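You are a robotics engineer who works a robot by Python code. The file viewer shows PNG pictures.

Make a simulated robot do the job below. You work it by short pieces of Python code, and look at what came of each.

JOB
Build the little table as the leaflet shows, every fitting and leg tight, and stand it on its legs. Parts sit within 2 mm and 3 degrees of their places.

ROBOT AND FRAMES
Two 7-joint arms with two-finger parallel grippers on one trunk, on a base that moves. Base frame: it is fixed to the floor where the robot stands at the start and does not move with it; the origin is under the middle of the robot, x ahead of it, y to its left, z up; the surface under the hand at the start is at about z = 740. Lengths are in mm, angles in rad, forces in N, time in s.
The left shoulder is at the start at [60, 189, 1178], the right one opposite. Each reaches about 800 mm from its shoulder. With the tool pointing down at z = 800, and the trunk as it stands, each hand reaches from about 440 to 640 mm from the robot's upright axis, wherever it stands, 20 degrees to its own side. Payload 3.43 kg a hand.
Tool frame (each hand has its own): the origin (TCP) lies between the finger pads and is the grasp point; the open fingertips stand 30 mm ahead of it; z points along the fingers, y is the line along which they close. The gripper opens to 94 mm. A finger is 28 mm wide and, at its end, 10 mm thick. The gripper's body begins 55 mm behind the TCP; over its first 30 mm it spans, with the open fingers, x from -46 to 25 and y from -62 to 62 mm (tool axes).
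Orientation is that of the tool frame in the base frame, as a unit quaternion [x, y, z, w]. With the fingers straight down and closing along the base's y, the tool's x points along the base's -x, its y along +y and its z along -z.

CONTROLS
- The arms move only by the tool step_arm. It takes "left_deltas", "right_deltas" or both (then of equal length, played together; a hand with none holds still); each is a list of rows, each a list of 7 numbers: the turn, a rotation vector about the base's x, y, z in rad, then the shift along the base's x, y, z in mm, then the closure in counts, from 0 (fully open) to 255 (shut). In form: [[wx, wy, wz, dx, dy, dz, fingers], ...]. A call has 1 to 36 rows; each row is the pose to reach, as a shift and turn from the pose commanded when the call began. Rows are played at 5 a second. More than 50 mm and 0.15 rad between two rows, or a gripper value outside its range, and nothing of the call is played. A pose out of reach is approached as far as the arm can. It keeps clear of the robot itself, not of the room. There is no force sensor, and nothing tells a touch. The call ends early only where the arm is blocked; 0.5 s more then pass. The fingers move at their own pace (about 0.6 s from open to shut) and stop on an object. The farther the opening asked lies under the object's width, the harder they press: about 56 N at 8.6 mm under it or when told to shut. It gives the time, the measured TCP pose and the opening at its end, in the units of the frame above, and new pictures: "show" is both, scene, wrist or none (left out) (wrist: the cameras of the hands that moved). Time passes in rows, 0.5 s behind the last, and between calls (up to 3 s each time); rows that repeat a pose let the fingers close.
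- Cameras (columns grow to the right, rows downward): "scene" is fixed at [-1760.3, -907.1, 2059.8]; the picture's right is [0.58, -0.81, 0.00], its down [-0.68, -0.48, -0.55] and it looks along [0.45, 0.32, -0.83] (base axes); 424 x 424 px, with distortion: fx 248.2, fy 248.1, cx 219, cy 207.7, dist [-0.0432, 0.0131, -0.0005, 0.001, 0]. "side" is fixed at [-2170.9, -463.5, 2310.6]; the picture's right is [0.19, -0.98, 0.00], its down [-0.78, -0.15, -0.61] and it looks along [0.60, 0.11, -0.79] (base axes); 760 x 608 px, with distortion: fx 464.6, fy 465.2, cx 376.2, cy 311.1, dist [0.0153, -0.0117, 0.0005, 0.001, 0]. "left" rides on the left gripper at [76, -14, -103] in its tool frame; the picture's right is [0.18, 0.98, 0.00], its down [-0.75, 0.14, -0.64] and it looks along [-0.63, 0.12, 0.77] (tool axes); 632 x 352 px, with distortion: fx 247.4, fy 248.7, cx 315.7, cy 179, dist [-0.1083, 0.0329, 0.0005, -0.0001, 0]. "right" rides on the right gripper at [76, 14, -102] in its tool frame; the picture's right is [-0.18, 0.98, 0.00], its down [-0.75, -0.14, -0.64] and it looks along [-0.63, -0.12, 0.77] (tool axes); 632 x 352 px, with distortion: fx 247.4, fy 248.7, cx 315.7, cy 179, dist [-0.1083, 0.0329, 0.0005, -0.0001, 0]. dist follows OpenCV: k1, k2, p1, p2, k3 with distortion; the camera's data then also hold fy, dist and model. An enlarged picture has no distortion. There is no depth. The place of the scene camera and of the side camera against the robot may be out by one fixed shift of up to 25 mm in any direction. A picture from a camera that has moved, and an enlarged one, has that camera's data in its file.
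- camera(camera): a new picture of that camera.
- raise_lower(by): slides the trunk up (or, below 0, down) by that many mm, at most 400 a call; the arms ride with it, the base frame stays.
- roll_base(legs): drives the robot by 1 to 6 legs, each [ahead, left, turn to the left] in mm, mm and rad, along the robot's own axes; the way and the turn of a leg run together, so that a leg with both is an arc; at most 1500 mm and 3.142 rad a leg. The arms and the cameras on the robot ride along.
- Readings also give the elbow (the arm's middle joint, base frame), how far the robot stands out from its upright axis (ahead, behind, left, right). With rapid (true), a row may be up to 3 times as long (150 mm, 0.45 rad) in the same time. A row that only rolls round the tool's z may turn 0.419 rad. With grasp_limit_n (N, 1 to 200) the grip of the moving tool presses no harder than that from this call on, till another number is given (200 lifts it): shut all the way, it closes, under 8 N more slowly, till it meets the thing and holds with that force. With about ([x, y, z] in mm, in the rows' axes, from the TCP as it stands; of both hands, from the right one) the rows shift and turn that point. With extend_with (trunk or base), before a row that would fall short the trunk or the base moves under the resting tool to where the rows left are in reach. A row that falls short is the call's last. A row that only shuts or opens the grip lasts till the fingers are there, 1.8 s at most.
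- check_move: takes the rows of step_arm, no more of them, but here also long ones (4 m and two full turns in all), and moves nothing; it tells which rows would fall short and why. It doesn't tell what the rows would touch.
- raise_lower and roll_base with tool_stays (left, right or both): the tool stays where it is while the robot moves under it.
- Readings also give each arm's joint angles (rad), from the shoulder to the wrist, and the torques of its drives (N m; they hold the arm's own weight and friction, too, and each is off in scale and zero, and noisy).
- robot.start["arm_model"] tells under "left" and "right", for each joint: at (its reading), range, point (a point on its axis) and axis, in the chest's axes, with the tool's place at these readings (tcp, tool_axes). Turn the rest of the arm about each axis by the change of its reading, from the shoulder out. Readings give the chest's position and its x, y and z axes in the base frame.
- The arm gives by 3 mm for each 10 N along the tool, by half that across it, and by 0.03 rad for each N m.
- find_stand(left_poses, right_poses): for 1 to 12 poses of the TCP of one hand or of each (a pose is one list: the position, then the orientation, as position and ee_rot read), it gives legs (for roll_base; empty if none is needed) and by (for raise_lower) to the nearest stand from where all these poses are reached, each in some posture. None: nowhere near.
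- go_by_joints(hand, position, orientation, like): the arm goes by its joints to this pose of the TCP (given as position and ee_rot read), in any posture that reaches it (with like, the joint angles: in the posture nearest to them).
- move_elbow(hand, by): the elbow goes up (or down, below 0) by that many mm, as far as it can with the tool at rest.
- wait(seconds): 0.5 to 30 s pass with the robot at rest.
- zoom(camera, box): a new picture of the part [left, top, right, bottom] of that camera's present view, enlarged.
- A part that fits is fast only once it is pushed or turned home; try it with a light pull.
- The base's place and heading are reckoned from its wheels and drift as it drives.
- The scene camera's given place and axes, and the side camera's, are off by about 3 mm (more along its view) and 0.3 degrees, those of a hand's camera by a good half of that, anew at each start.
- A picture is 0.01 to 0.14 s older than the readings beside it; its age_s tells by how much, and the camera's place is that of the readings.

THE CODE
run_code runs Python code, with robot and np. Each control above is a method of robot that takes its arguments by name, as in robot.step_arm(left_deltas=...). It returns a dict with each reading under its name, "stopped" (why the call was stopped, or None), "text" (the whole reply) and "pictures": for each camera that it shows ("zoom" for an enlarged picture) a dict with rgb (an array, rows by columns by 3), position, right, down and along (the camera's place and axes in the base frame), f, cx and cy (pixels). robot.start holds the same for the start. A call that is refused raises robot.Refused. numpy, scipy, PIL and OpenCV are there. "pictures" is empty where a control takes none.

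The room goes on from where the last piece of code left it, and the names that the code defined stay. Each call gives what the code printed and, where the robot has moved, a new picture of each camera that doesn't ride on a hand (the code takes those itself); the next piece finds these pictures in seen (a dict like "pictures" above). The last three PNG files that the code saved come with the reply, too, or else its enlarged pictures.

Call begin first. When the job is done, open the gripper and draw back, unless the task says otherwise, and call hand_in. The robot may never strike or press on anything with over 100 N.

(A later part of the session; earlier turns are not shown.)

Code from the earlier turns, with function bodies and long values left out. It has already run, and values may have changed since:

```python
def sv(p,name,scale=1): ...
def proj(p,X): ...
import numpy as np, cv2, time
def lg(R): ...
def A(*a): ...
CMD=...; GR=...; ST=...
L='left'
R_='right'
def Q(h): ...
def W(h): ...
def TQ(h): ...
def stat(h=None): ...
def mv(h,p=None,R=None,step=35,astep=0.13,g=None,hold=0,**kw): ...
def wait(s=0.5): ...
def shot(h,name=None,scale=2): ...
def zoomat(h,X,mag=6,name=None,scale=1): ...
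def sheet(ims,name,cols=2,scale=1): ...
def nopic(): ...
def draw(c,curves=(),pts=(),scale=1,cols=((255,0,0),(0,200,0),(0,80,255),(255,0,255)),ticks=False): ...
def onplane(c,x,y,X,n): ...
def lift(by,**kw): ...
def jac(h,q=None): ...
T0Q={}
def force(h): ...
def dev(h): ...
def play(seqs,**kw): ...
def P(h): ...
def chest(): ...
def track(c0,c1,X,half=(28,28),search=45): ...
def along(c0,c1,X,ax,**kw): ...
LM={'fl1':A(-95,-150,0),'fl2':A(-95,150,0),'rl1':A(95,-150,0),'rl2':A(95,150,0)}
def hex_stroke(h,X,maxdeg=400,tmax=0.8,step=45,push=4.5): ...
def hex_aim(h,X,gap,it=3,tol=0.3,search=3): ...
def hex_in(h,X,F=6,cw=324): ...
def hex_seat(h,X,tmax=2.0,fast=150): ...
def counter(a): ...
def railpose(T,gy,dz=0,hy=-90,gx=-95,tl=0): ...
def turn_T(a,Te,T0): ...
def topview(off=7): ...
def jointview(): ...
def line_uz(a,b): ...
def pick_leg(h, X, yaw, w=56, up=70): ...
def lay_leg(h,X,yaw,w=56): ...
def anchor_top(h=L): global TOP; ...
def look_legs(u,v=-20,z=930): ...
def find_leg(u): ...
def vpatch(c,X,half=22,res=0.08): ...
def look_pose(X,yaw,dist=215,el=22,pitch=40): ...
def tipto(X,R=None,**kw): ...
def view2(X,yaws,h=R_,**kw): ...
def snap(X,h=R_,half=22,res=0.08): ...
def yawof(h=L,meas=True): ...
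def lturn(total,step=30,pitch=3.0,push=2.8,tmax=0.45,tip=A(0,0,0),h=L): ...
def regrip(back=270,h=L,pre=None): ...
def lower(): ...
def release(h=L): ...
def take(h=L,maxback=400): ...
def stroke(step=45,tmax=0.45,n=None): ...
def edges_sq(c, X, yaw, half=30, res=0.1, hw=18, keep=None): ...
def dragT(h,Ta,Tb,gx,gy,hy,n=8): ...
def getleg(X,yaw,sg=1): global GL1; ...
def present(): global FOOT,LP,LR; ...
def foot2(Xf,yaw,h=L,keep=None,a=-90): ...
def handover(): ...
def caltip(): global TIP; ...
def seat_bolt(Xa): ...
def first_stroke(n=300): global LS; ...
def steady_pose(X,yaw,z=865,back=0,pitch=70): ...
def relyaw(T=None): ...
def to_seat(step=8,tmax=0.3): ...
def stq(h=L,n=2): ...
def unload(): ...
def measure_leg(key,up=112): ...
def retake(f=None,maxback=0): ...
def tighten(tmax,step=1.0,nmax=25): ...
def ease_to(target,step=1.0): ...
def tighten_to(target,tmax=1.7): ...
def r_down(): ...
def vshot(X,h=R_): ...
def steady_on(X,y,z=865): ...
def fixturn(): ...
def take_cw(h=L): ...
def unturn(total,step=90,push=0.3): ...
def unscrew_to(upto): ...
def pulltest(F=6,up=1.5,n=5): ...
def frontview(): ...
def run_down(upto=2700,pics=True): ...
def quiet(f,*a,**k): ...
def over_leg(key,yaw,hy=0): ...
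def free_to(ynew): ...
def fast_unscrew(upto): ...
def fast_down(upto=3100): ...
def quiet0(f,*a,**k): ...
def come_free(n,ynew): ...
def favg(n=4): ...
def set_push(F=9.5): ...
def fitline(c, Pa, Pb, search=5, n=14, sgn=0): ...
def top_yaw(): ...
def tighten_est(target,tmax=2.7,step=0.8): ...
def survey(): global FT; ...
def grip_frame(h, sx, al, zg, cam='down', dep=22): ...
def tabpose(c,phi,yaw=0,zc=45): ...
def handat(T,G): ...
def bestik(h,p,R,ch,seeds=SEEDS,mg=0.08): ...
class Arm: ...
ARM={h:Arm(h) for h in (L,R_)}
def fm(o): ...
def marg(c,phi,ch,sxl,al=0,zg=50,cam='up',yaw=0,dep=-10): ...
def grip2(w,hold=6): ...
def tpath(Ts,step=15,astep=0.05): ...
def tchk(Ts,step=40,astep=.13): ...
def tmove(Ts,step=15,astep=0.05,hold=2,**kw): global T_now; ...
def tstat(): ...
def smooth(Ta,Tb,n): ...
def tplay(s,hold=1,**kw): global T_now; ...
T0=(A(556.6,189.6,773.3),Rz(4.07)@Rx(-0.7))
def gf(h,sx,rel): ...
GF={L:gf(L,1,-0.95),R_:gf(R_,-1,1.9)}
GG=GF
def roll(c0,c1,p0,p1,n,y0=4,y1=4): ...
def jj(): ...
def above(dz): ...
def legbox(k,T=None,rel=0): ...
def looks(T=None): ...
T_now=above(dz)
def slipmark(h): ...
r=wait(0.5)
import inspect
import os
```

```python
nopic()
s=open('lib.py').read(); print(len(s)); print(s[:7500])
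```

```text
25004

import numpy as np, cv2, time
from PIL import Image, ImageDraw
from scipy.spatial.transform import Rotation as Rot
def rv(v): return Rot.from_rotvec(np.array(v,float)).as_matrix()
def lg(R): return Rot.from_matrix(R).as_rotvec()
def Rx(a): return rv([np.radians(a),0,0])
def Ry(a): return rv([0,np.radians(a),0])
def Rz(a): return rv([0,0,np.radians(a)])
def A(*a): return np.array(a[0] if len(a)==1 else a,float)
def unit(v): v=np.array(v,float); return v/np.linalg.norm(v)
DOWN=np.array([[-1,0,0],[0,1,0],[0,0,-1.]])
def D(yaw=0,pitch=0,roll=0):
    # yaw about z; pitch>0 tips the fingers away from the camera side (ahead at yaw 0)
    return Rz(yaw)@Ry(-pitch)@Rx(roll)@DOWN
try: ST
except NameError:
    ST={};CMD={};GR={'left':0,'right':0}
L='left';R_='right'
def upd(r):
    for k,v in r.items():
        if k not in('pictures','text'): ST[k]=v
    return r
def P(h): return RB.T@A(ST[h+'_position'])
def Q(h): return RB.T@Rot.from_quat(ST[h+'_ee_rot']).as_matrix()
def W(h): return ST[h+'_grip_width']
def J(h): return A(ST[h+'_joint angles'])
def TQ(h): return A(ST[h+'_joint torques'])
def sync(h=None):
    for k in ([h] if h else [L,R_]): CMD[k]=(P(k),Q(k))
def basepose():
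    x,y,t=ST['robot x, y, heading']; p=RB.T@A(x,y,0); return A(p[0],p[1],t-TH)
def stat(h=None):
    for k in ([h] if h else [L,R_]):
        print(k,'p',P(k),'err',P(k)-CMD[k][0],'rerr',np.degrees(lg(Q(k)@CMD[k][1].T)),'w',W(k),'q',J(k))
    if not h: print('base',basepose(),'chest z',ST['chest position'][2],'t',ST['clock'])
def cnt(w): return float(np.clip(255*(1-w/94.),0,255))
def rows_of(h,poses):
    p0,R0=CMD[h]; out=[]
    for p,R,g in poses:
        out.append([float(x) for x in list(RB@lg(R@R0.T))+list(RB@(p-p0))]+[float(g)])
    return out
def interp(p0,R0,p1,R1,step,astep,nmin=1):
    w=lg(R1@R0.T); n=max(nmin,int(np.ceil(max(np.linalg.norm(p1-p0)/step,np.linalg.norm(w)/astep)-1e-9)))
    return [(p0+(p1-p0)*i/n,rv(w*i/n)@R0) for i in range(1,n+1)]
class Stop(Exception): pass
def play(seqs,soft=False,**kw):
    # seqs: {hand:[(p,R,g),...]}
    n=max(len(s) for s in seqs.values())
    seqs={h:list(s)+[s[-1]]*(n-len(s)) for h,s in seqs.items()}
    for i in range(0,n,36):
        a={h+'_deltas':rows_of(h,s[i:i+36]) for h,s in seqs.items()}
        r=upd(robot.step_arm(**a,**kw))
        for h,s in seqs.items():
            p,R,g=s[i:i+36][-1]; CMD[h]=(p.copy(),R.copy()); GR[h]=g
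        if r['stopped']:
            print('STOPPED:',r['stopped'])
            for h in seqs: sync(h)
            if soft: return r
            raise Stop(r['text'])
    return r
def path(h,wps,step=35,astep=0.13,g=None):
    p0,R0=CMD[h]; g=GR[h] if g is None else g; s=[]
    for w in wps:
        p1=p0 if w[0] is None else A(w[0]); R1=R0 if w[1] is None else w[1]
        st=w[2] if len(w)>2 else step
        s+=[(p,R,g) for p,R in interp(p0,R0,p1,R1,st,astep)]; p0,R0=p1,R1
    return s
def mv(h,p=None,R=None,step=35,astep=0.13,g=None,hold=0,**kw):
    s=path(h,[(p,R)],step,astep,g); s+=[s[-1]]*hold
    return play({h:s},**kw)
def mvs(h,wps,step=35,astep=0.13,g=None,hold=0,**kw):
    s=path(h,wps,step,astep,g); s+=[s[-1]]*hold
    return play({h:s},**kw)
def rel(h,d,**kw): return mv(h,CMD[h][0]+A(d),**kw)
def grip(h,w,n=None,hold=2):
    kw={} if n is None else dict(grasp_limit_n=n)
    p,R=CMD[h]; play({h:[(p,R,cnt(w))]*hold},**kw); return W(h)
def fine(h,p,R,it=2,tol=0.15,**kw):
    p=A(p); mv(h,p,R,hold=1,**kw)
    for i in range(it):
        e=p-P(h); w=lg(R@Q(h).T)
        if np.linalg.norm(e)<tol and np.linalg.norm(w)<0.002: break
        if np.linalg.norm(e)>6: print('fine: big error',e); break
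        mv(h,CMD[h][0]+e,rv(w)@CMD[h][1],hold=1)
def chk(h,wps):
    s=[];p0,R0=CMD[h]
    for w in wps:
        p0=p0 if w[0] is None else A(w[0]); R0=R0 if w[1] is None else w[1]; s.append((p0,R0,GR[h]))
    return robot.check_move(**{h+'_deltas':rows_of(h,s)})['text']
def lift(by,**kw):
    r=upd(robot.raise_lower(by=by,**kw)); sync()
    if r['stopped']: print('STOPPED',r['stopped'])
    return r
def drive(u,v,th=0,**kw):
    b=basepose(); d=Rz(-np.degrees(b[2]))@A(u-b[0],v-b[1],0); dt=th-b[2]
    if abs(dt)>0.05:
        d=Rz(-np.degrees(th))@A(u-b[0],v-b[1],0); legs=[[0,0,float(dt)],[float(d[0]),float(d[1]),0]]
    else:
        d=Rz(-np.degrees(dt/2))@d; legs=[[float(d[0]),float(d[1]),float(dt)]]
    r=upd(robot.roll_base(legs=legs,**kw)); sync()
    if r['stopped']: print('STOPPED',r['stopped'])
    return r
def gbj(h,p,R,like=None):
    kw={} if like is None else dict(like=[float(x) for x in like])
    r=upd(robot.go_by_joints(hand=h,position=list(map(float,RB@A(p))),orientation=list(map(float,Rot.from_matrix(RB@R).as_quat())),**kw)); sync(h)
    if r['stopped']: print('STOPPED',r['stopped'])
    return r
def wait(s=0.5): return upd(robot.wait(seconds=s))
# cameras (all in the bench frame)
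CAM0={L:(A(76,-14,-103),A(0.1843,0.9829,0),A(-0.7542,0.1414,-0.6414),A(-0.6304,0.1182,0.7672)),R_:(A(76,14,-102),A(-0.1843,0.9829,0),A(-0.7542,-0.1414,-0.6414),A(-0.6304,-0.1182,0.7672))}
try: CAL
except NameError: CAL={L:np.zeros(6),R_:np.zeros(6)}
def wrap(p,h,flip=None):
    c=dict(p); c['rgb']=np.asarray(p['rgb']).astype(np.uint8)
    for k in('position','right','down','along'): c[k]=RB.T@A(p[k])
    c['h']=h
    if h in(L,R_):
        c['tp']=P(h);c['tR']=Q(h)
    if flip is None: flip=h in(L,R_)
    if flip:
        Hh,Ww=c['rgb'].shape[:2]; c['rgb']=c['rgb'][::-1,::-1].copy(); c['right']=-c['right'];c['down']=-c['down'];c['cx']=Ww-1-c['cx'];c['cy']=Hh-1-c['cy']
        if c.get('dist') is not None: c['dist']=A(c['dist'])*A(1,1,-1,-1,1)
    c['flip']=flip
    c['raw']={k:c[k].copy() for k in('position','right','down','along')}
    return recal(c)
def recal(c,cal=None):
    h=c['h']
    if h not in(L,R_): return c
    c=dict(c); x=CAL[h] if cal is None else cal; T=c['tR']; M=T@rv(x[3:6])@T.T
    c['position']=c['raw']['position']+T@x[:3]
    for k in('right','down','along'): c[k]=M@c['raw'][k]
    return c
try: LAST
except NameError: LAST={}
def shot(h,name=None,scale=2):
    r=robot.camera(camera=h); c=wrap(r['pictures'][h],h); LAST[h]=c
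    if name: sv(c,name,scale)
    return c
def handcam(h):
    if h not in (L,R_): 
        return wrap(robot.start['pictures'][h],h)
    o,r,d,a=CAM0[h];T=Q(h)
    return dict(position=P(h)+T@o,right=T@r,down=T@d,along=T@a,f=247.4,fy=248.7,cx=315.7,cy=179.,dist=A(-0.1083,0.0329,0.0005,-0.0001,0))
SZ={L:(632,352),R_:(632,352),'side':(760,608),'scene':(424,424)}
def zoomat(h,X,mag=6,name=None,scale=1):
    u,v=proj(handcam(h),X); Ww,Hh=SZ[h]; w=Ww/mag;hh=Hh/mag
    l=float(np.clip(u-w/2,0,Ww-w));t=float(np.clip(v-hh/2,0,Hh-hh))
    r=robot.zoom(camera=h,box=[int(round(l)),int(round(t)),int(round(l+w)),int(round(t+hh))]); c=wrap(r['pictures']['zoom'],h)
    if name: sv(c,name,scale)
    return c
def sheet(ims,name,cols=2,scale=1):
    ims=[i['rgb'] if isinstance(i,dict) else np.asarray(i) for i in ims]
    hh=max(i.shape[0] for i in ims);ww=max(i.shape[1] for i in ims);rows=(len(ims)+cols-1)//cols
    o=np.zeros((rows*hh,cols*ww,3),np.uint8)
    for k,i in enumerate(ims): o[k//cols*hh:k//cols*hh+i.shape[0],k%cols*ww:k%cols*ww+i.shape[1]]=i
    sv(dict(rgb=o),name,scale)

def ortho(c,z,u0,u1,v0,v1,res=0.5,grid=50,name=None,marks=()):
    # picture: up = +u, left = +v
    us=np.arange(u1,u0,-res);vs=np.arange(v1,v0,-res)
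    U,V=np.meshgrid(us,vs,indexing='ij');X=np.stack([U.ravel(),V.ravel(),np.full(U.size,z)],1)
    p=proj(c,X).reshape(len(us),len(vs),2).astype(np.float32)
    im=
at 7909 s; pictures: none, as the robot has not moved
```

```python
nopic()
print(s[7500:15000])
```

```text
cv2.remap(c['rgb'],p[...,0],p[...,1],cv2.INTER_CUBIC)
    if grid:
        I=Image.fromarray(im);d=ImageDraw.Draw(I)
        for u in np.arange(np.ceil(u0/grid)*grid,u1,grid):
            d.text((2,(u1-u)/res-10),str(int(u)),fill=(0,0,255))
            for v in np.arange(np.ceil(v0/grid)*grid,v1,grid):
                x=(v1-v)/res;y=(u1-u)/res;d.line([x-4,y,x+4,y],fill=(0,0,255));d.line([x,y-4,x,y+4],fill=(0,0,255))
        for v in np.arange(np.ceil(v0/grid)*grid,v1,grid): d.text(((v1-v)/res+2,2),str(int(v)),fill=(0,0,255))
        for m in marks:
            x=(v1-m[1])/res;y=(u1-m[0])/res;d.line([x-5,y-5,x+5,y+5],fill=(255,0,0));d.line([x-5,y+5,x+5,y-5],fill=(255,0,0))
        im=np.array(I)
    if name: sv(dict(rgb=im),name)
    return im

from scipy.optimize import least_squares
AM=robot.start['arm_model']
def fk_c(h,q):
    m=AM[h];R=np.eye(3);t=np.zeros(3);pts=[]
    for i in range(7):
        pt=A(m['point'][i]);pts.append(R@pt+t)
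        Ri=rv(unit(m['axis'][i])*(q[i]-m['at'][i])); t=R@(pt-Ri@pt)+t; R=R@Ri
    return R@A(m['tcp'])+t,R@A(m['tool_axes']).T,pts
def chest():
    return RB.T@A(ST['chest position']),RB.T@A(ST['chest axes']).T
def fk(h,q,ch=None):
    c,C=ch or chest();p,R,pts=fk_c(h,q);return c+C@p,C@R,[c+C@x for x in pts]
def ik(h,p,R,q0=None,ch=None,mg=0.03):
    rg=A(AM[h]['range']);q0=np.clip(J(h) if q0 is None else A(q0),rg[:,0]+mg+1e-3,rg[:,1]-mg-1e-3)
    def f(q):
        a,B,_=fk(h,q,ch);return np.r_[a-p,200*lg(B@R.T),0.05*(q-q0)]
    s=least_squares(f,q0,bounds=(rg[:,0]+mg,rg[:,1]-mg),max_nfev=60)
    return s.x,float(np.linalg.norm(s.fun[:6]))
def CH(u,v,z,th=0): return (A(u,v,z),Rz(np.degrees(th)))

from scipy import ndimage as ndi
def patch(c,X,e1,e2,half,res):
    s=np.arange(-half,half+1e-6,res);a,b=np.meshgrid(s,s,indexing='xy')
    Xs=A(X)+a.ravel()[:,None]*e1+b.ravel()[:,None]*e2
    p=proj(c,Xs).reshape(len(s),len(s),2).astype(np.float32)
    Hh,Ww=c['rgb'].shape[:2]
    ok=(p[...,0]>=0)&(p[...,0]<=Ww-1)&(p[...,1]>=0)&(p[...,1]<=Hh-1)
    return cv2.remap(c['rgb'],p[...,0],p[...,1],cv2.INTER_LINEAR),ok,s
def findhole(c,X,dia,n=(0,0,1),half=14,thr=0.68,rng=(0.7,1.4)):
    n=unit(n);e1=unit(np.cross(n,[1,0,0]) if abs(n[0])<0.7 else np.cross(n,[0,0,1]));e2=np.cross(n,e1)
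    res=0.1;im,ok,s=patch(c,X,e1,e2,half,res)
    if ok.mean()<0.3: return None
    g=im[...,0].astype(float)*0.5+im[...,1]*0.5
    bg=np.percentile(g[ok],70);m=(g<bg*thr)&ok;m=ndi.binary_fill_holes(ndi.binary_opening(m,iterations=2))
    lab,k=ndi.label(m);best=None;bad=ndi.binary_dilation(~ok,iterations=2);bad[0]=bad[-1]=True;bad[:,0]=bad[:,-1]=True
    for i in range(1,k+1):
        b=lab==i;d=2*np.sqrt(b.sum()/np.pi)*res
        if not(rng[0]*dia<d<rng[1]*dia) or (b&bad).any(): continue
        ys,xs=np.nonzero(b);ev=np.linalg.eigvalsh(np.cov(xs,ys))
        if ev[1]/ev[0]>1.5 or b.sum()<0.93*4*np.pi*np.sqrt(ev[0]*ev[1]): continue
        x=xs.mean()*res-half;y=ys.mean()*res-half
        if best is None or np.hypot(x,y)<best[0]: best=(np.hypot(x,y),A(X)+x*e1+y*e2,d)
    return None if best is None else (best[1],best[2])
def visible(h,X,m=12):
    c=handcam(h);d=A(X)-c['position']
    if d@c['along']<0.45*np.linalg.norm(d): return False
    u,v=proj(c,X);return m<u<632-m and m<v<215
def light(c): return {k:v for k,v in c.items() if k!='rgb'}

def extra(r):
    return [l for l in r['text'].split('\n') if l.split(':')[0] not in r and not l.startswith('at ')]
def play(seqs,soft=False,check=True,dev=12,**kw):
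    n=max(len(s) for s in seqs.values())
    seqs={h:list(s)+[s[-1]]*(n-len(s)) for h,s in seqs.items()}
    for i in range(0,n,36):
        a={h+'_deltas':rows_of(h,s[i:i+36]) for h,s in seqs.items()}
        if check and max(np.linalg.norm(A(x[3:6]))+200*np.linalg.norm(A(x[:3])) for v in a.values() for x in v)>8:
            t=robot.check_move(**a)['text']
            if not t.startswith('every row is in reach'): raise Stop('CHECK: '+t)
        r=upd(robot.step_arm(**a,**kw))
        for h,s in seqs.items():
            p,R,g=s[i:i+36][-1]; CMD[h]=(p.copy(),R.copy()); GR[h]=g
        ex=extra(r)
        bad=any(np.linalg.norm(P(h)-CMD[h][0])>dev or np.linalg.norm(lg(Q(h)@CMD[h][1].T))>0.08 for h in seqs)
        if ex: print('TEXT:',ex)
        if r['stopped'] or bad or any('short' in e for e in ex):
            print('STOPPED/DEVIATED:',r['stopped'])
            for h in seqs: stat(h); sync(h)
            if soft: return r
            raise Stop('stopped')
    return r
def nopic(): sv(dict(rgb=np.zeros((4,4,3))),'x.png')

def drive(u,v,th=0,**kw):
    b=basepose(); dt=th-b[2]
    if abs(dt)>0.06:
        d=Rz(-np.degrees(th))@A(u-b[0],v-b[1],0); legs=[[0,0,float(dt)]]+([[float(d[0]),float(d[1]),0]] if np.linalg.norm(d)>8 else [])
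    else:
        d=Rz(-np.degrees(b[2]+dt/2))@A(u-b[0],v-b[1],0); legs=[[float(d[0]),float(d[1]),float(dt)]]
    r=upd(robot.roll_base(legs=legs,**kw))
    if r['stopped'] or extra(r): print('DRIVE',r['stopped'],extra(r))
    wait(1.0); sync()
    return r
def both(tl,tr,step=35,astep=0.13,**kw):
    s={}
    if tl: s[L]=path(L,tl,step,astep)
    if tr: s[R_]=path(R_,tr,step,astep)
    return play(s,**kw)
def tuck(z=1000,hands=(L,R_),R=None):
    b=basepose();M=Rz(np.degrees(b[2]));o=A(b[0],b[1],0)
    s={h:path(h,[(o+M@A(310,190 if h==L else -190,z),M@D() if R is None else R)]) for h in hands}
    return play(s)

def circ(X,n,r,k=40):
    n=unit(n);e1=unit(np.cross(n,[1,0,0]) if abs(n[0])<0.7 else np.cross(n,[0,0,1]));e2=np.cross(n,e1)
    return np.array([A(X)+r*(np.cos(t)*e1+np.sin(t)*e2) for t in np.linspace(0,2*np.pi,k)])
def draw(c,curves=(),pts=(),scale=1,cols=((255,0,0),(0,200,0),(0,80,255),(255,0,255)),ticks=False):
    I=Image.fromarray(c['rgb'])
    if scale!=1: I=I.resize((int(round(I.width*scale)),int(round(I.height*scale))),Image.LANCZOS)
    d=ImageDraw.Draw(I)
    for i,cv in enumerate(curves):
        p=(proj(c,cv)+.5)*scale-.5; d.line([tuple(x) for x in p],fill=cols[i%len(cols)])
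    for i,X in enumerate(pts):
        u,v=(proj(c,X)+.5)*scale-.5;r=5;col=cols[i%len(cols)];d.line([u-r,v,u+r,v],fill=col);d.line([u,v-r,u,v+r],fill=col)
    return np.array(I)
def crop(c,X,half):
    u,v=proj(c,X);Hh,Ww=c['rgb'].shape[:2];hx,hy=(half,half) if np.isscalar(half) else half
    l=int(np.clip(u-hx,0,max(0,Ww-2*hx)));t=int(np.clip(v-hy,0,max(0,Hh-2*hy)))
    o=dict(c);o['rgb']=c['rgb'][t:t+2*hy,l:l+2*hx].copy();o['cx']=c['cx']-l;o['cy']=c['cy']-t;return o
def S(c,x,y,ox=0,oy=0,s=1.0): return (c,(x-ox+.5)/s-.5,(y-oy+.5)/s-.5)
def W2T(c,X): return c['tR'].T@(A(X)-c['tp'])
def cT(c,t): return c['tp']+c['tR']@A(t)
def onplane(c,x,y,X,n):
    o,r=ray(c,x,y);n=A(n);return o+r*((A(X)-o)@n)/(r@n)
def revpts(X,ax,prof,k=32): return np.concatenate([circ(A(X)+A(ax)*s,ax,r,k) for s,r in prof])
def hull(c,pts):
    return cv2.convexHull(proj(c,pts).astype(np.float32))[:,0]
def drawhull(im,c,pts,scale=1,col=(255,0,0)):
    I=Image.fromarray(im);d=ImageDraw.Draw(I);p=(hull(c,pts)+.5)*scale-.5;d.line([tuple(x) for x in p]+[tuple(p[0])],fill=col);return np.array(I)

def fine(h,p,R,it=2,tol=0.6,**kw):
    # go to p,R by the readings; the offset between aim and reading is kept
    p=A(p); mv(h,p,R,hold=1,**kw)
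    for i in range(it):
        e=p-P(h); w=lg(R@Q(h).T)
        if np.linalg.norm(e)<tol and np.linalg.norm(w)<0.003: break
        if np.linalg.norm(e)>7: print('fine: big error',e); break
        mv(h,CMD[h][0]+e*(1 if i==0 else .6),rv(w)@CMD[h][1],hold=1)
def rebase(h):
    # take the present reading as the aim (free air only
at 7909 s; pictures: none, as the robot has not moved
```

```python
nopic()
wait(0.5); stat(); tstat(); print(GR)
cs=[shot(h) for h in (L,R_)]
sheet([draw(c,[legbox(k) for k in LM],scale=1.5) for c in cs],'z1.png',2)
z=zoomat('side',A(556,190,880),3.5); sv(z,'z2.png',1.5)
```

```text
left p [641.06 338.37 822.6 ] err [-0.16  1.83  2.01] rerr [-1.54 -0.11  0.15] w 40.1 q [ 0.42  1.37  0.63  0.31 -1.8  -1.86 -2.35]
right p [472.49  44.65 834.3 ] err [1.09 0.89 1.29] rerr [-0.72 -0.3  -0.02] w 40.0 q [ 0.35  0.65  1.22  0.99 -2.01 -1.67 -2.89]
base [104.55 146.13   0.  ] chest z 1044.7 t 7909.2
F [-0.6 -3.5 11.7] [-5.6 -1.7 -3. ] dev [-0.2  1.8  2. ] [1.1 0.9 1.3] rot [array([-1.5, -0.1,  0.1]), array([-0.7, -0.3, -0. ])] w 40.1 40.0 chest 1044.7
{'left': 255.0, 'right': 255.0}
at 7909 s; pictures: scene, side, z1.png, z2.png
```

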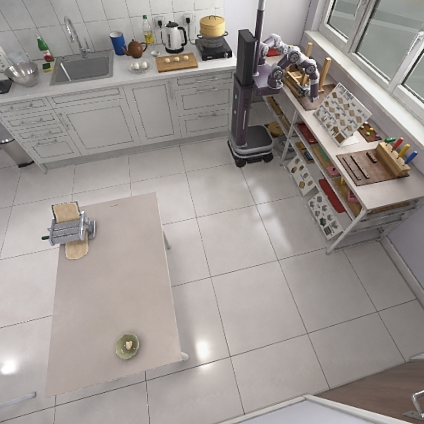

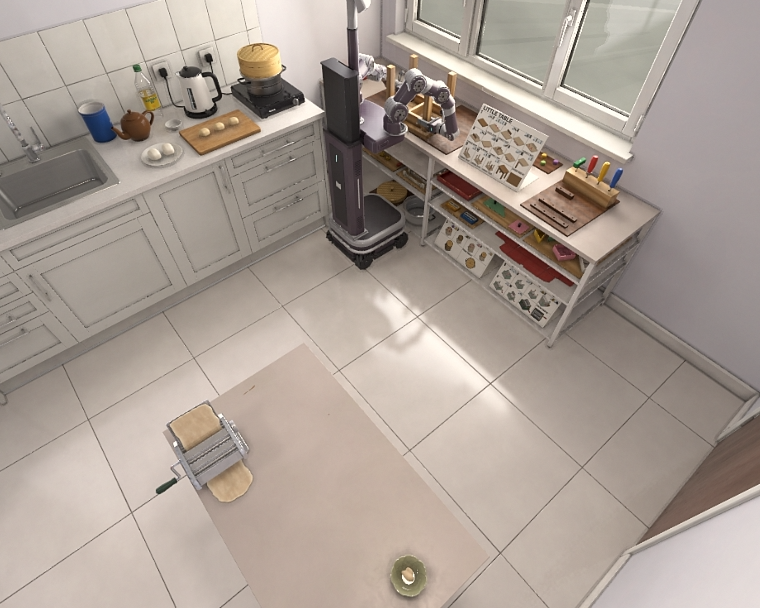

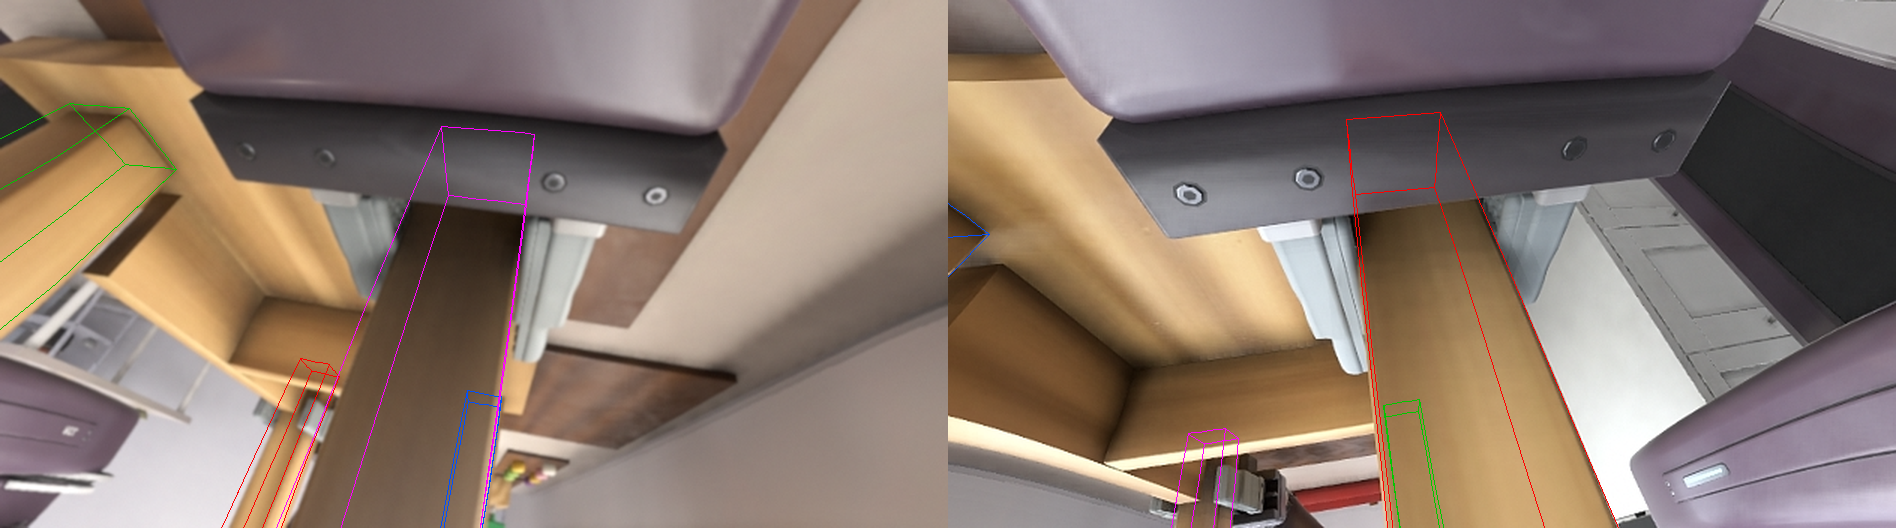

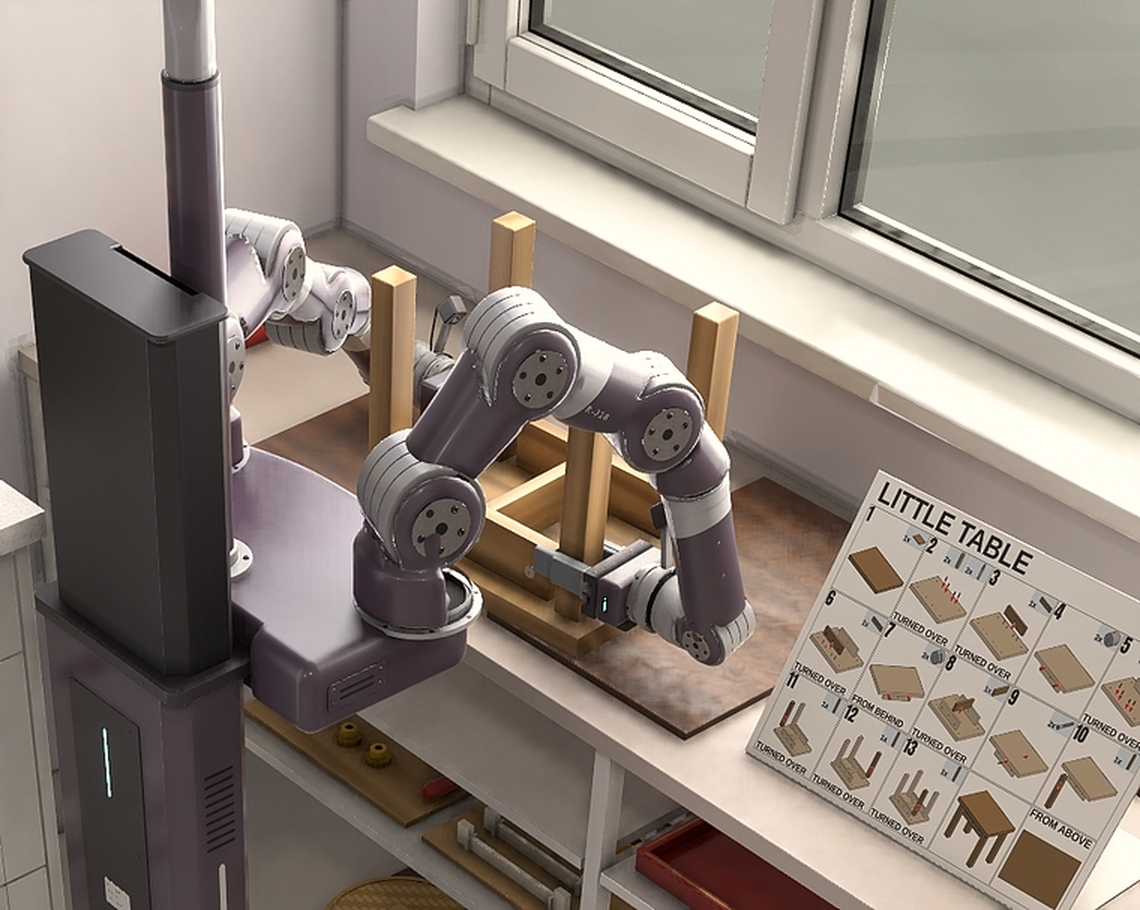

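```python
nopic()
def TW(x,T=None):
    T=T or T0; return T[0]+T[1]@A(x)
def feat(h,c):
    # a corner of the cross piece and the rail, as seen in this picture
    px={L:(160,235),R_:(125,250)}[h]
    return onplane(c,px[0],px[1],TW((0,9 if h==L else -9,0)),T0[1][:,1])
C0={h:shot(h) for h in (L,R_)};FX={h:feat(h,C0[h]) for h in (L,R_)}
print({h:(T0[1].T@(FX[h]-T0[0])).round(0) for h in FX})
def slip():
    o=[]
    for h in (L,R_):
        c=shot(h);a,b,q=along(C0[h],c,FX[h],T0[1][:,2],half=(40,40),search=40);o.append('%s %.1f/%.1f(%.2f)'%(h[0],-a,b,q))
    return ' '.join(o)
print(slip())
for i in range(6):
    play({h:[(CMD[h][0]+A(0,0,1.5),CMD[h][1],255.)]*2 for h in (L,R_)})
    print(i,'F',force(L).round(0),force(R_).round(0),'dev',dev(L).round(1),dev(R_).round(1),'rot',[np.degrees(lg(Q(h)@CMD[h][1].T)).round(1) for h in (L,R_)],W(L),W(R_),slip())
```

```text
{'left': array([-75.,   9.,  51.]), 'right': array([82., -9.,  7.])}
l 0.0/0.0(1.00) r 0.0/0.0(1.00)
0 F [-2. -4. 15.] [-4. -3.  5.] dev [1.  1.8 2.1] [ 1.   0.8 -0.2] rot [array([-1.4, -0.1,  0. ]), array([-0.7, -0.3, -0. ])] 40.1 40.0 l -0.0/0.0(1.00) r 0.1/-0.1(1.00)
1 F [-6. -4. 20.] [-3. -2.  9.] dev [0.4 1.5 0.7] [ 1.3  0.7 -2.6] rot [array([-1.5, -0.1, -0. ]), array([-0.6, -0.2, -0.1])] 40.1 40.0 l -0.0/0.0(1.00) r 0.1/-0.0(1.00)
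2 F [-4. -2. 20.] [-3. -0. 18.] dev [ 0.   0.9 -1.9] [-0.1 -0.1 -3.5] rot [array([-1.4, -0.1,  0.3]), array([-0.6, -0.2, -0.1])] 40.1 40.0 l -0.1/0.1(1.00) r 0.2/-0.0(1.00)
3 F [-2. -1. 17.] [-3.  0. 19.] dev [ 0.7 -0.  -0.3] [ 1.9  0.2 -2.2] rot [array([-1. ,  0.1,  0. ]), array([-0.1, -0. , -0. ])] 40.1 40.0 l -0.1/0.1(1.00) r 0.0/0.1(1.00)
4 F [-0. -1. 18.] [-1. -2. 16.] dev [ 0.7  0.5 -1.1] [-0.1 -0.4 -3.1] rot [array([-0.9,  0.3, -0.1]), array([-0. ,  0.2, -0.1])] 40.1 40.0 l -0.0/0.1(1.00) r 0.2/0.1(1.00)
5 F [-1. -1. 20.] [-2. -2. 19.] dev [-0.   0.4  0.5] [ 0.7  0.6 -4. ] rot [array([-0.9,  0.4, -0.1]), array([-0.1,  0.4, -0.2])] 40.1 40.0 l -0.1/0.1(1.00) r 0.0/0.1(1.00)
at 7913 s; pictures: scene, side
```

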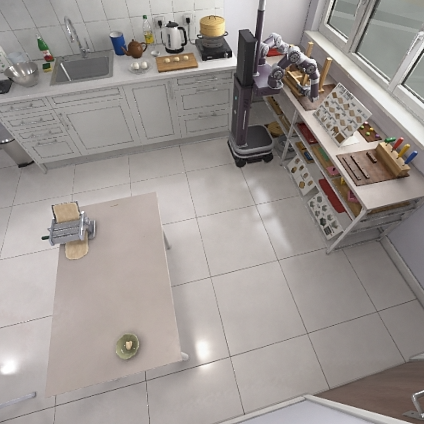

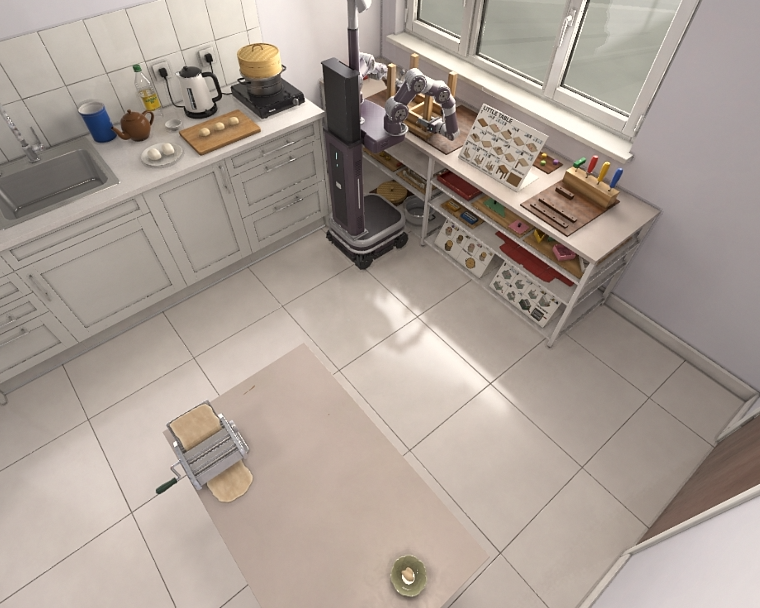

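```python
nopic()
def st2(tag=''):
    print(tag,'F',force(L).round(0),force(R_).round(0),'dev',dev(L).round(1),dev(R_).round(1),'rot',[np.degrees(lg(Q(h)@CMD[h][1].T)).round(1) for h in (L,R_)],W(L),W(R_),slip(),'t',ST['clock'])
for i in range(2):
    play({h:[(CMD[h][0]+A(0,0,1.5),CMD[h][1],255.),(CMD[h][0]+A(0,0,3),CMD[h][1],255.)] for h in (L,R_)});st2(i)
for i in range(3):
    wait(3.0);st2('wait')
```

```text
0 F [ 0. -1. 18.] [-3. -0. 20.] dev [ 0.6 -0.3 -0.7] [ 0.8  0.8 -3.3] rot [array([-1.1,  0.4, -0. ]), array([-0.2,  0.3, -0.3])] 40.1 40.0 l -0.1/0.1(1.00) r 0.0/0.1(1.00) t 7913.5
1 F [-0. -0. 18.] [-0. -2. 17.] dev [-0.5 -0.9 -1.8] [ 0.4  0.6 -3.2] rot [array([-0.9,  0.4, -0.1]), array([-0.1,  0.3, -0.2])] 40.1 40.0 l -0.1/0.1(1.00) r 0.1/0.1(1.00) t 7914.4
wait F [-2. -1. 19.] [-2. -0. 19.] dev [-0.3 -0.6 -1.6] [ 0.5  0.8 -3.2] rot [array([-0.9,  0.3, -0. ]), array([-0.1,  0.2, -0.3])] 40.1 40.0 l -0.1/0.2(1.00) r 0.2/0.1(1.00) t 7917.4
wait F [-1. -1. 19.] [-3. -2. 20.] dev [-0.3 -0.6 -1.6] [ 0.5  0.8 -3.2] rot [array([-0.9,  0.3, -0.2]), array([-0.2,  0.3, -0.3])] 40.1 40.0 l -0.1/0.3(1.00) r 0.1/0.1(1.00) t 7920.4
wait F [-2. -1. 20.] [-2. -1. 19.] dev [-0.2 -0.7 -1.6] [ 0.5  0.8 -3.2] rot [array([-1. ,  0.4,  0.1]), array([-0.2,  0.3, -0.3])] 40.1 40.0 l -0.2/0.3(1.00) r 0.1/0.1(1.00) t 7923.4
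at 7923 s; pictures: scene, side
```

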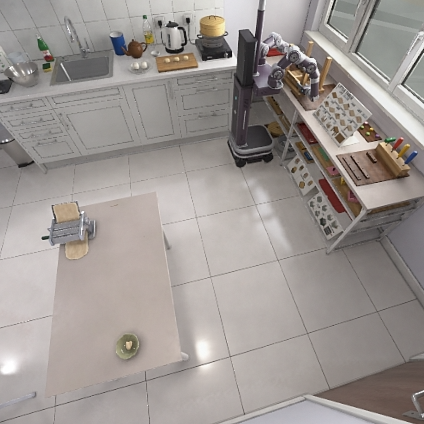

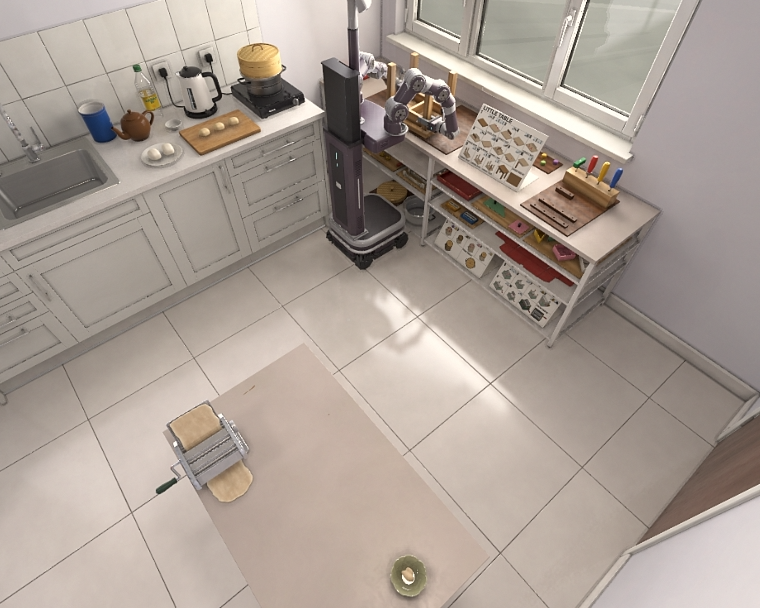

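```python
nopic()
def wrench(h):
    M=jac(h);w=A(1,1,1,1,3,3,3);d=TQ(h)-T0Q[h]
    Aa=np.vstack([(M.T*w[:,None]),np.diag([.01,.01,.01,.05,.05,.05])]);return np.linalg.lstsq(Aa,np.r_[d*w,np.zeros(6)],rcond=None)[0]
ws={h:[] for h in (L,R_)}
for i in range(4):
    wait(0.5)
    for h in ws: ws[h].append(wrench(h))
for h in ws: print(h,np.mean(ws[h],0).round(2),np.std(ws[h],0).round(2))
T_now=(T0[0]+A(0,0,13.4),T0[1].copy())
GG={h:(T_now[1].T@(CMD[h][0]-T_now[0]),T_now[1].T@CMD[h][1]) for h in (L,R_)}
print(GG)
c,Cax=chest();print(c,Cax)
def margins(T,ch):
    o=[]
    for h in (L,R_):
        s=ARM[h].solve(*handat(T,GG[h]),ch,n=24);o.append(s[0] if s else (-9,0,None))
    return o
for dz in (185,200):
  for phi in (0,30,60,90,120,150,180):
    o=margins(tabpose(A(556.6,189.6,1030),phi,4),(A(c[0],c[1],1030+dz),Cax));print(dz,phi,fm(o),o[0][2].round(2),o[1][2].round(2))
```

```text
left [-6.21 -3.05 22.08  0.79 -0.15  2.04] [0.63 0.32 0.42 0.11 0.02 0.13]
right [-3.03 -1.74 20.11 -0.07 -0.12 -0.15] [0.93 0.5  0.96 0.16 0.04 0.18]
{'left': (array([ 94.83, 139.96,  50.6 ]), array([[ 0.  , -1.  , -0.02],
       [-0.  ,  0.02, -1.  ],
       [ 1.  ,  0.  , -0.  ]])), 'right': (array([ -95.33, -140.16,   59.6 ]), array([[-0.  ,  1.  , -0.03],
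       [ 0.  ,  0.03,  1.  ],
       [ 1.  ,  0.  , -0.  ]]))}
[ 110.36  146.87 1042.4 ] [[ 1. -0.  0.]
 [ 0.  1.  0.]
 [-0. -0.  1.]]
185 0  0.23(6)/ 0.20(3) [ 0.41  1.47 -0.16  1.21 -1.87 -1.78 -2.56] [ 0.36  0.42  1.46  0.85 -2.   -1.75 -2.77]
185 30  0.24(6)/ 0.36(6) [ 0.42  1.6  -0.16  1.13 -1.88 -1.77 -2.08] [ 0.34  1.06 -0.07  2.01 -2.   -1.65 -2.49]
185 60  0.27(6)/ 0.30(6) [ 0.44  1.65 -0.16  1.22 -1.92 -1.74 -1.69] [ 0.3   1.02 -0.07  1.89 -1.93 -1.71 -1.82]
185 90  0.32(6)/ 0.26(6) [ 0.49  1.59 -0.07  1.38 -1.97 -1.69 -1.34] [ 0.26  1.12 -0.16  1.74 -1.86 -1.74 -1.14]
185 120  0.39(6)/ 0.26(6) [ 0.54  1.47  0.02  1.58 -2.03 -1.62 -0.98] [ 0.23  1.24 -0.16  1.49 -1.8  -1.75 -0.5 ]
185 150  0.45(6)/ 0.27(6) [ 0.59  1.35  0.02  1.82 -2.08 -1.56 -0.56] [ 0.22  1.41 -0.16  1.26 -1.77 -1.74  0.1 ]
185 180  0.47(6)/ 0.29(6) [ 0.61  1.19  0.02  1.99 -2.1  -1.54 -0.05] [ 0.21  1.56 -0.16  1.1  -1.77 -1.72  0.63]
200 0  0.23(6)/ 0.20(3) [ 0.41  1.52 -0.16  1.17 -1.87 -1.77 -2.56] [ 0.36  0.48  1.46  0.81 -2.   -1.74 -2.79]
200 30  0.23(6)/ 0.37(6) [ 0.42  1.65 -0.16  1.07 -1.88 -1.77 -2.07] [ 0.34  1.11 -0.07  1.99 -2.   -1.64 -2.51]
200 60  0.26(6)/ 0.30(6) [ 0.44  1.7  -0.16  1.16 -1.92 -1.74 -1.68] [ 0.3   1.06 -0.07  1.88 -1.93 -1.7  -1.84]
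200 90  0.32(6)/ 0.27(6) [ 0.49  1.64 -0.07  1.32 -1.97 -1.69 -1.34] [ 0.26  1.16 -0.16  1.72 -1.86 -1.74 -1.16]
200 120  0.39(6)/ 0.26(6) [ 0.54  1.52  0.02  1.53 -2.03 -1.62 -0.98] [ 0.23  1.28 -0.16  1.47 -1.8  -1.74 -0.51]
200 150  0.45(6)/ 0.27(6) [ 0.59  1.39  0.02  1.78 -2.08 -1.56 -0.57] [ 0.22  1.45 -0.16  1.22 -1.77 -1.74  0.09]
200 180  0.47(3)/ 0.28(6) [ 0.61  1.24  0.02  1.96 -2.1  -1.53 -0.06] [ 0.21  1.6  -0.16  1.05 -1.77 -1.72  0.63]
at 7925 s; pictures: scene, side
```

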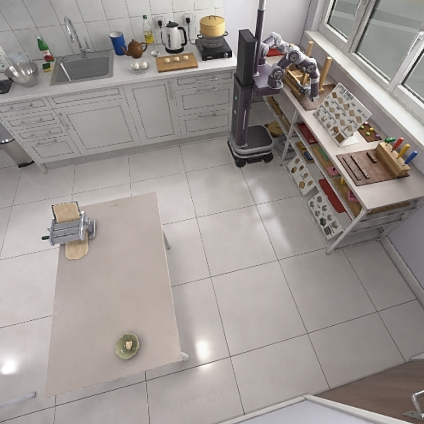

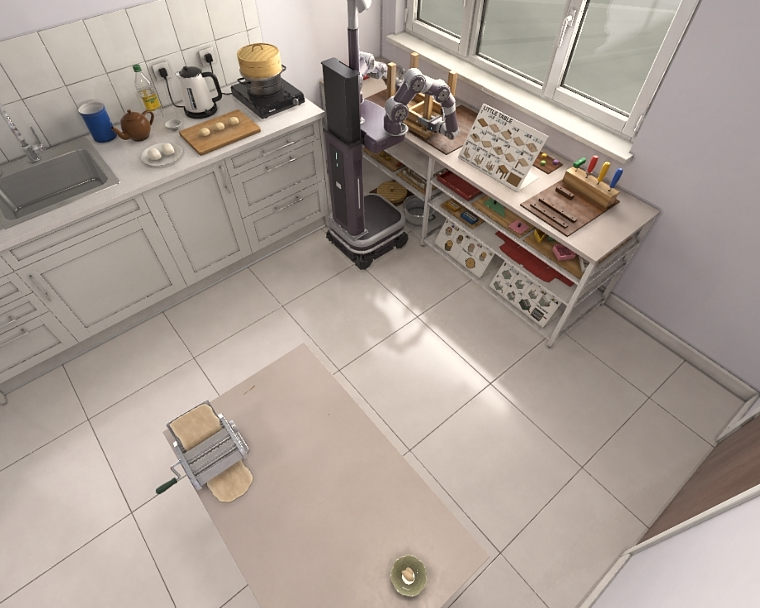

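```python
nopic()
tplay(smooth(T_now,(T0[0]+A(0,0,38),T0[1]),10),1);st2('arms');jj()
p0={h:P(h) for h in (L,R_)};c0=ST['chest position'][2];t0=ST['clock']
r=lift(25);print(r['text'][:600]);st2('trunk');jj();print({h:P(h)-p0[h] for h in p0},ST['chest position'][2]-c0,ST['clock']-t0)
```

```text
arms F [-3. -2. 18.] [-0. -0. 19.] dev [-0.5 -0.4 -1.6] [ 0.1  1.2 -2.5] rot [array([-1.2,  0.4,  0.1]), array([-0.3,  0.2, -0.2])] 40.1 40.0 l -0.2/0.4(0.99) r 0.1/-0.0(1.00) t 7927.9
   L [ 0.42  1.19  0.74  0.39 -1.8  -1.86 -2.34] R [ 0.35  0.5   1.23  1.09 -2.   -1.69 -2.85] chest 1042.4
clock: 7928.9
left_position: [690.2, -205.5, 884.8]
left_ee_rot: [0.294, -0.631, 0.298, 0.653]
left_grip_width: 40.1
left_joint angles: [0.417, 1.166, 0.757, 0.396, -1.801, -1.854, -2.344]
left_joint torques: [-0.32, -25.98, -11.38, -6.42, 3.69, -3.08, -0.23]
left_elbow: [613.9, 29.6, 1041.1]
right_position: [366.0, -298.9, 894.9]
right_ee_rot: [0.641, 0.311, 0.63, -0.31]
right_grip_width: 40.0
right_joint angles: [0.351, 0.503, 1.211, 1.115, -2.007, -1.691, -2.859]
right_joint torques: [-0.21, -17.54, -9.47, -1.93, 1.21, -5.68, -0.44]
right_elbow: [183.4, -351.8, 1144.0]
trunk travel left (do
trunk F [ 1. -1. 15.] [-2.  1. 21.] dev [-0.1  0.1 -0.4] [ 1.2  0.7 -2.7] rot [array([-1.1,  0.4,  0.3]), array([-0.2,  0.3,  0.1])] 40.1 40.0 l -0.1/0.6(0.99) r 0.4/0.2(1.00) t 7928.9
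   L [ 0.42  1.17  0.76  0.4  -1.8  -1.85 -2.34] R [ 0.35  0.5   1.21  1.11 -2.01 -1.69 -2.86] chest 1064.5
{'left': array([ 0.43,  0.56, 26.2 ]), 'right': array([ 1.05, -0.51, 24.8 ])} 22.09999999999991 1.0
at 7929 s; pictures: scene, side
```

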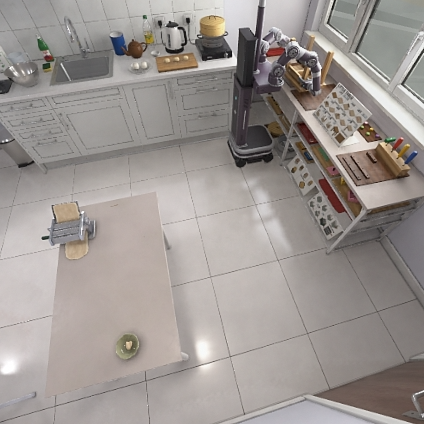

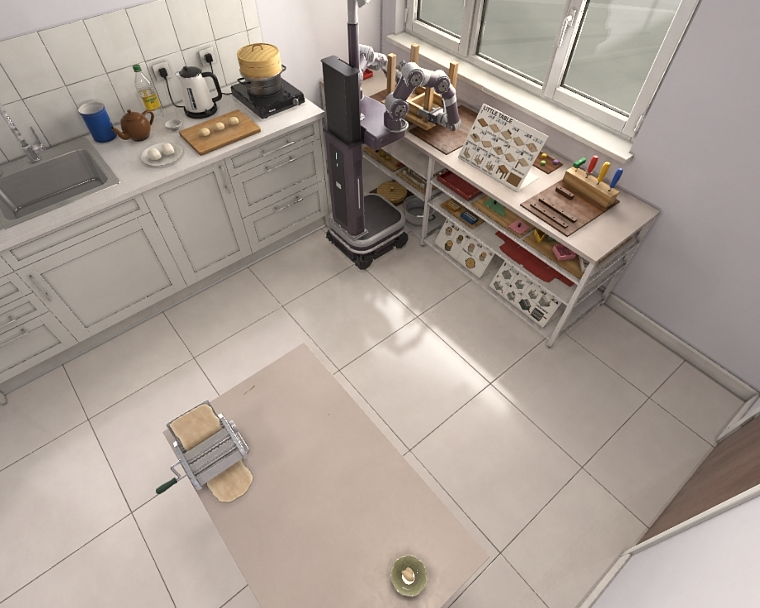

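```python
nopic()
T_now=(T_now[0]+A(0,0,25),T_now[1])
def slip():
    o=[];SL.clear()
    for h in (L,R_):
        c=shot(h);d,q=track(C0[h],c,FX[h],half=(40,40),search=40);e=proj(C0[h],FX[h]+T0[1][:,2])-proj(C0[h],FX[h])
        a=-float(d@e/(e@e));b=float((e[0]*d[1]-e[1]*d[0])/(e@e));SL[h]=(a,b,q);o.append('%s %.1f/%.1f(%.2f)'%(h[0],a,b,q))
    return ' '.join(o)
SL={}
for i in range(3):
    lift(50);T_now=(T_now[0]+A(0,0,50),T_now[1]);st2(i)
    if max(abs(SL[h][0]) for h in SL)>2.5: break
jj();print(T_now[0],[ (handat(T_now,GG[h])[0]-CMD[h][0]).round(2) for h in (L,R_)])
```

```text
0 F [-4. -3. 18.] [-1.  1. 21.] dev [ 0.1  0.3 -2.4] [ 0.9  1.4 -1.9] rot [array([-1.1,  0.4, -0. ]), array([-0.2,  0.3,  0.1])] 40.1 40.0 l -0.2/0.4(0.99) r 0.7/0.8(1.00) t 7930.1
1 F [-4. -3. 18.] [-4.  0. 22.] dev [-0.2 -0.4 -1.2] [ 1.9  0.7 -3. ] rot [array([-1.1,  0.4, -0. ]), array([-0.1,  0.3, -0.1])] 40.1 40.0 l -0.1/0.3(0.98) r 0.8/1.0(0.99) t 7931.4
2 F [-2. -2. 18.] [-1.  0. 19.] dev [ 1.1 -0.5 -2. ] [ 1.8  0.7 -2.8] rot [array([-1.2,  0.4,  0.1]), array([-0.2,  0.2, -0. ])] 40.1 40.0 l -0.0/0.2(0.97) r 0.9/0.9(0.99) t 7932.8
   L [ 0.42  1.17  0.74  0.41 -1.8  -1.86 -2.35] R [ 0.35  0.5   1.2   1.14 -2.01 -1.69 -2.86] chest 1213.9
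[556.6 189.6 986.3] [array([0., 0., 0.]), array([0., 0., 0.])]
at 7933 s; pictures: scene, side
```

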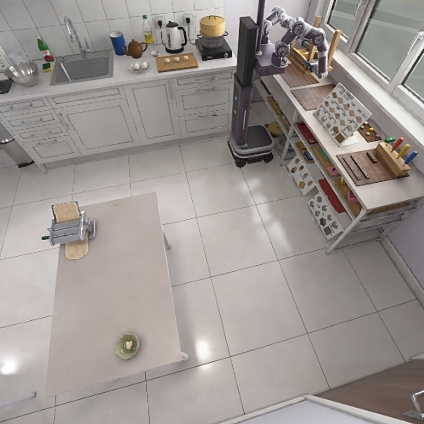

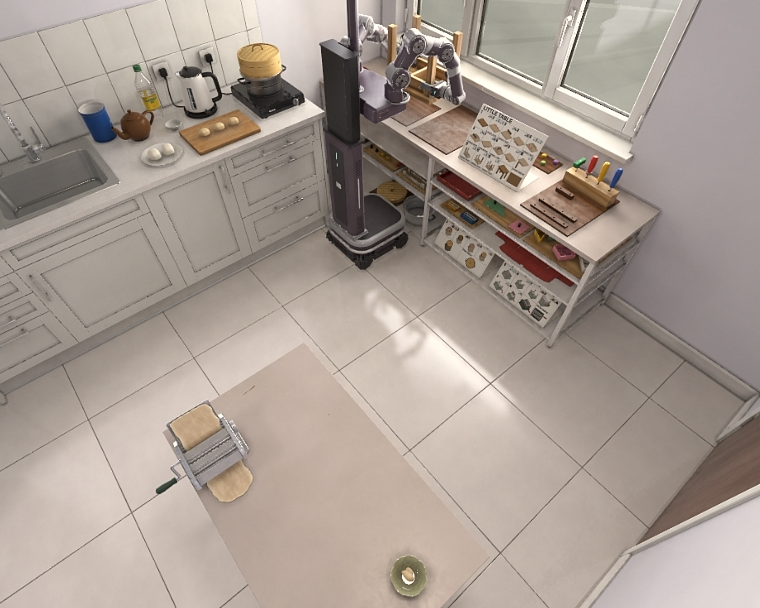

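```python
nopic()
CAX=T_now[0]+T_now[1]@A(0,0,45);print(CAX)
tplay(smooth(T_now,tabpose(CAX,0,4),3),0)
PHI=0
def rollto(p1,n,c1=None):
    global PHI,CAX
    c1=CAX if c1 is None else A(c1);s=[]
    for i in range(1,n+1):
        k=(1-np.cos(np.pi*i/n))/2;s.append(tabpose(CAX+(c1-CAX)*k,PHI+(p1-PHI)*k,4))
    tplay(s,0);PHI=p1;CAX=c1
for p in (15,30,45):
    rollto(p,7);st2(p);jj()
    if max(abs(SL[h][0]) for h in SL)>4: break
z=zoomat('side',A(556,190,1030),3.5); sv(z,'z2.png',1.3)
```

```text
[ 556.56  190.15 1031.3 ]
15 F [ 0. -1. 15.] [-1. -0. 21.] dev [ 0.7 -0.8  0.4] [-0.7  0.4 -1. ] rot [array([-1.3, -0.3,  0.4]), array([-0.4, -0.2,  0. ])] 40.1 40.0 l -0.3/1.0(0.98) r 0.7/2.1(0.98) t 7936.4
   L [ 0.42  1.25  0.68  0.43 -1.81 -1.84 -2.13] R [ 0.35  0.47  1.14  1.2  -2.   -1.71 -2.59] chest 1213.9
30 F [-3.  0. 16.] [ 1. -3. 22.] dev [-0.1  0.3 -0.6] [-1.4  0.7 -1.6] rot [array([-1.1, -0. ,  0.7]), array([-0.2, -0.1,  0.4])] 40.1 40.0 l -1.3/4.2(0.93) r -0.2/3.6(0.96) t 7938.2
   L [ 0.43  1.3   0.64  0.47 -1.83 -1.83 -1.93] R [ 0.33  0.46  1.06  1.25 -1.97 -1.74 -2.28] chest 1213.9
45 F [-5.  0. 17.] [ 1. -4. 23.] dev [-0.2  1.  -1.4] [-0.7  1.5 -2.5] rot [array([-0.8, -0.2,  1.1]), array([ 0.1, -0.3,  0.5])] 40.1 40.0 l -2.8/9.6(0.84) r -0.7/4.5(0.95) t 7939.9
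   L [ 0.44  1.33  0.63  0.53 -1.85 -1.81 -1.74] R [ 0.31  0.48  0.98  1.26 -1.94 -1.76 -1.98] chest 1213.9
at 7940 s; pictures: scene, side, z2.png
```

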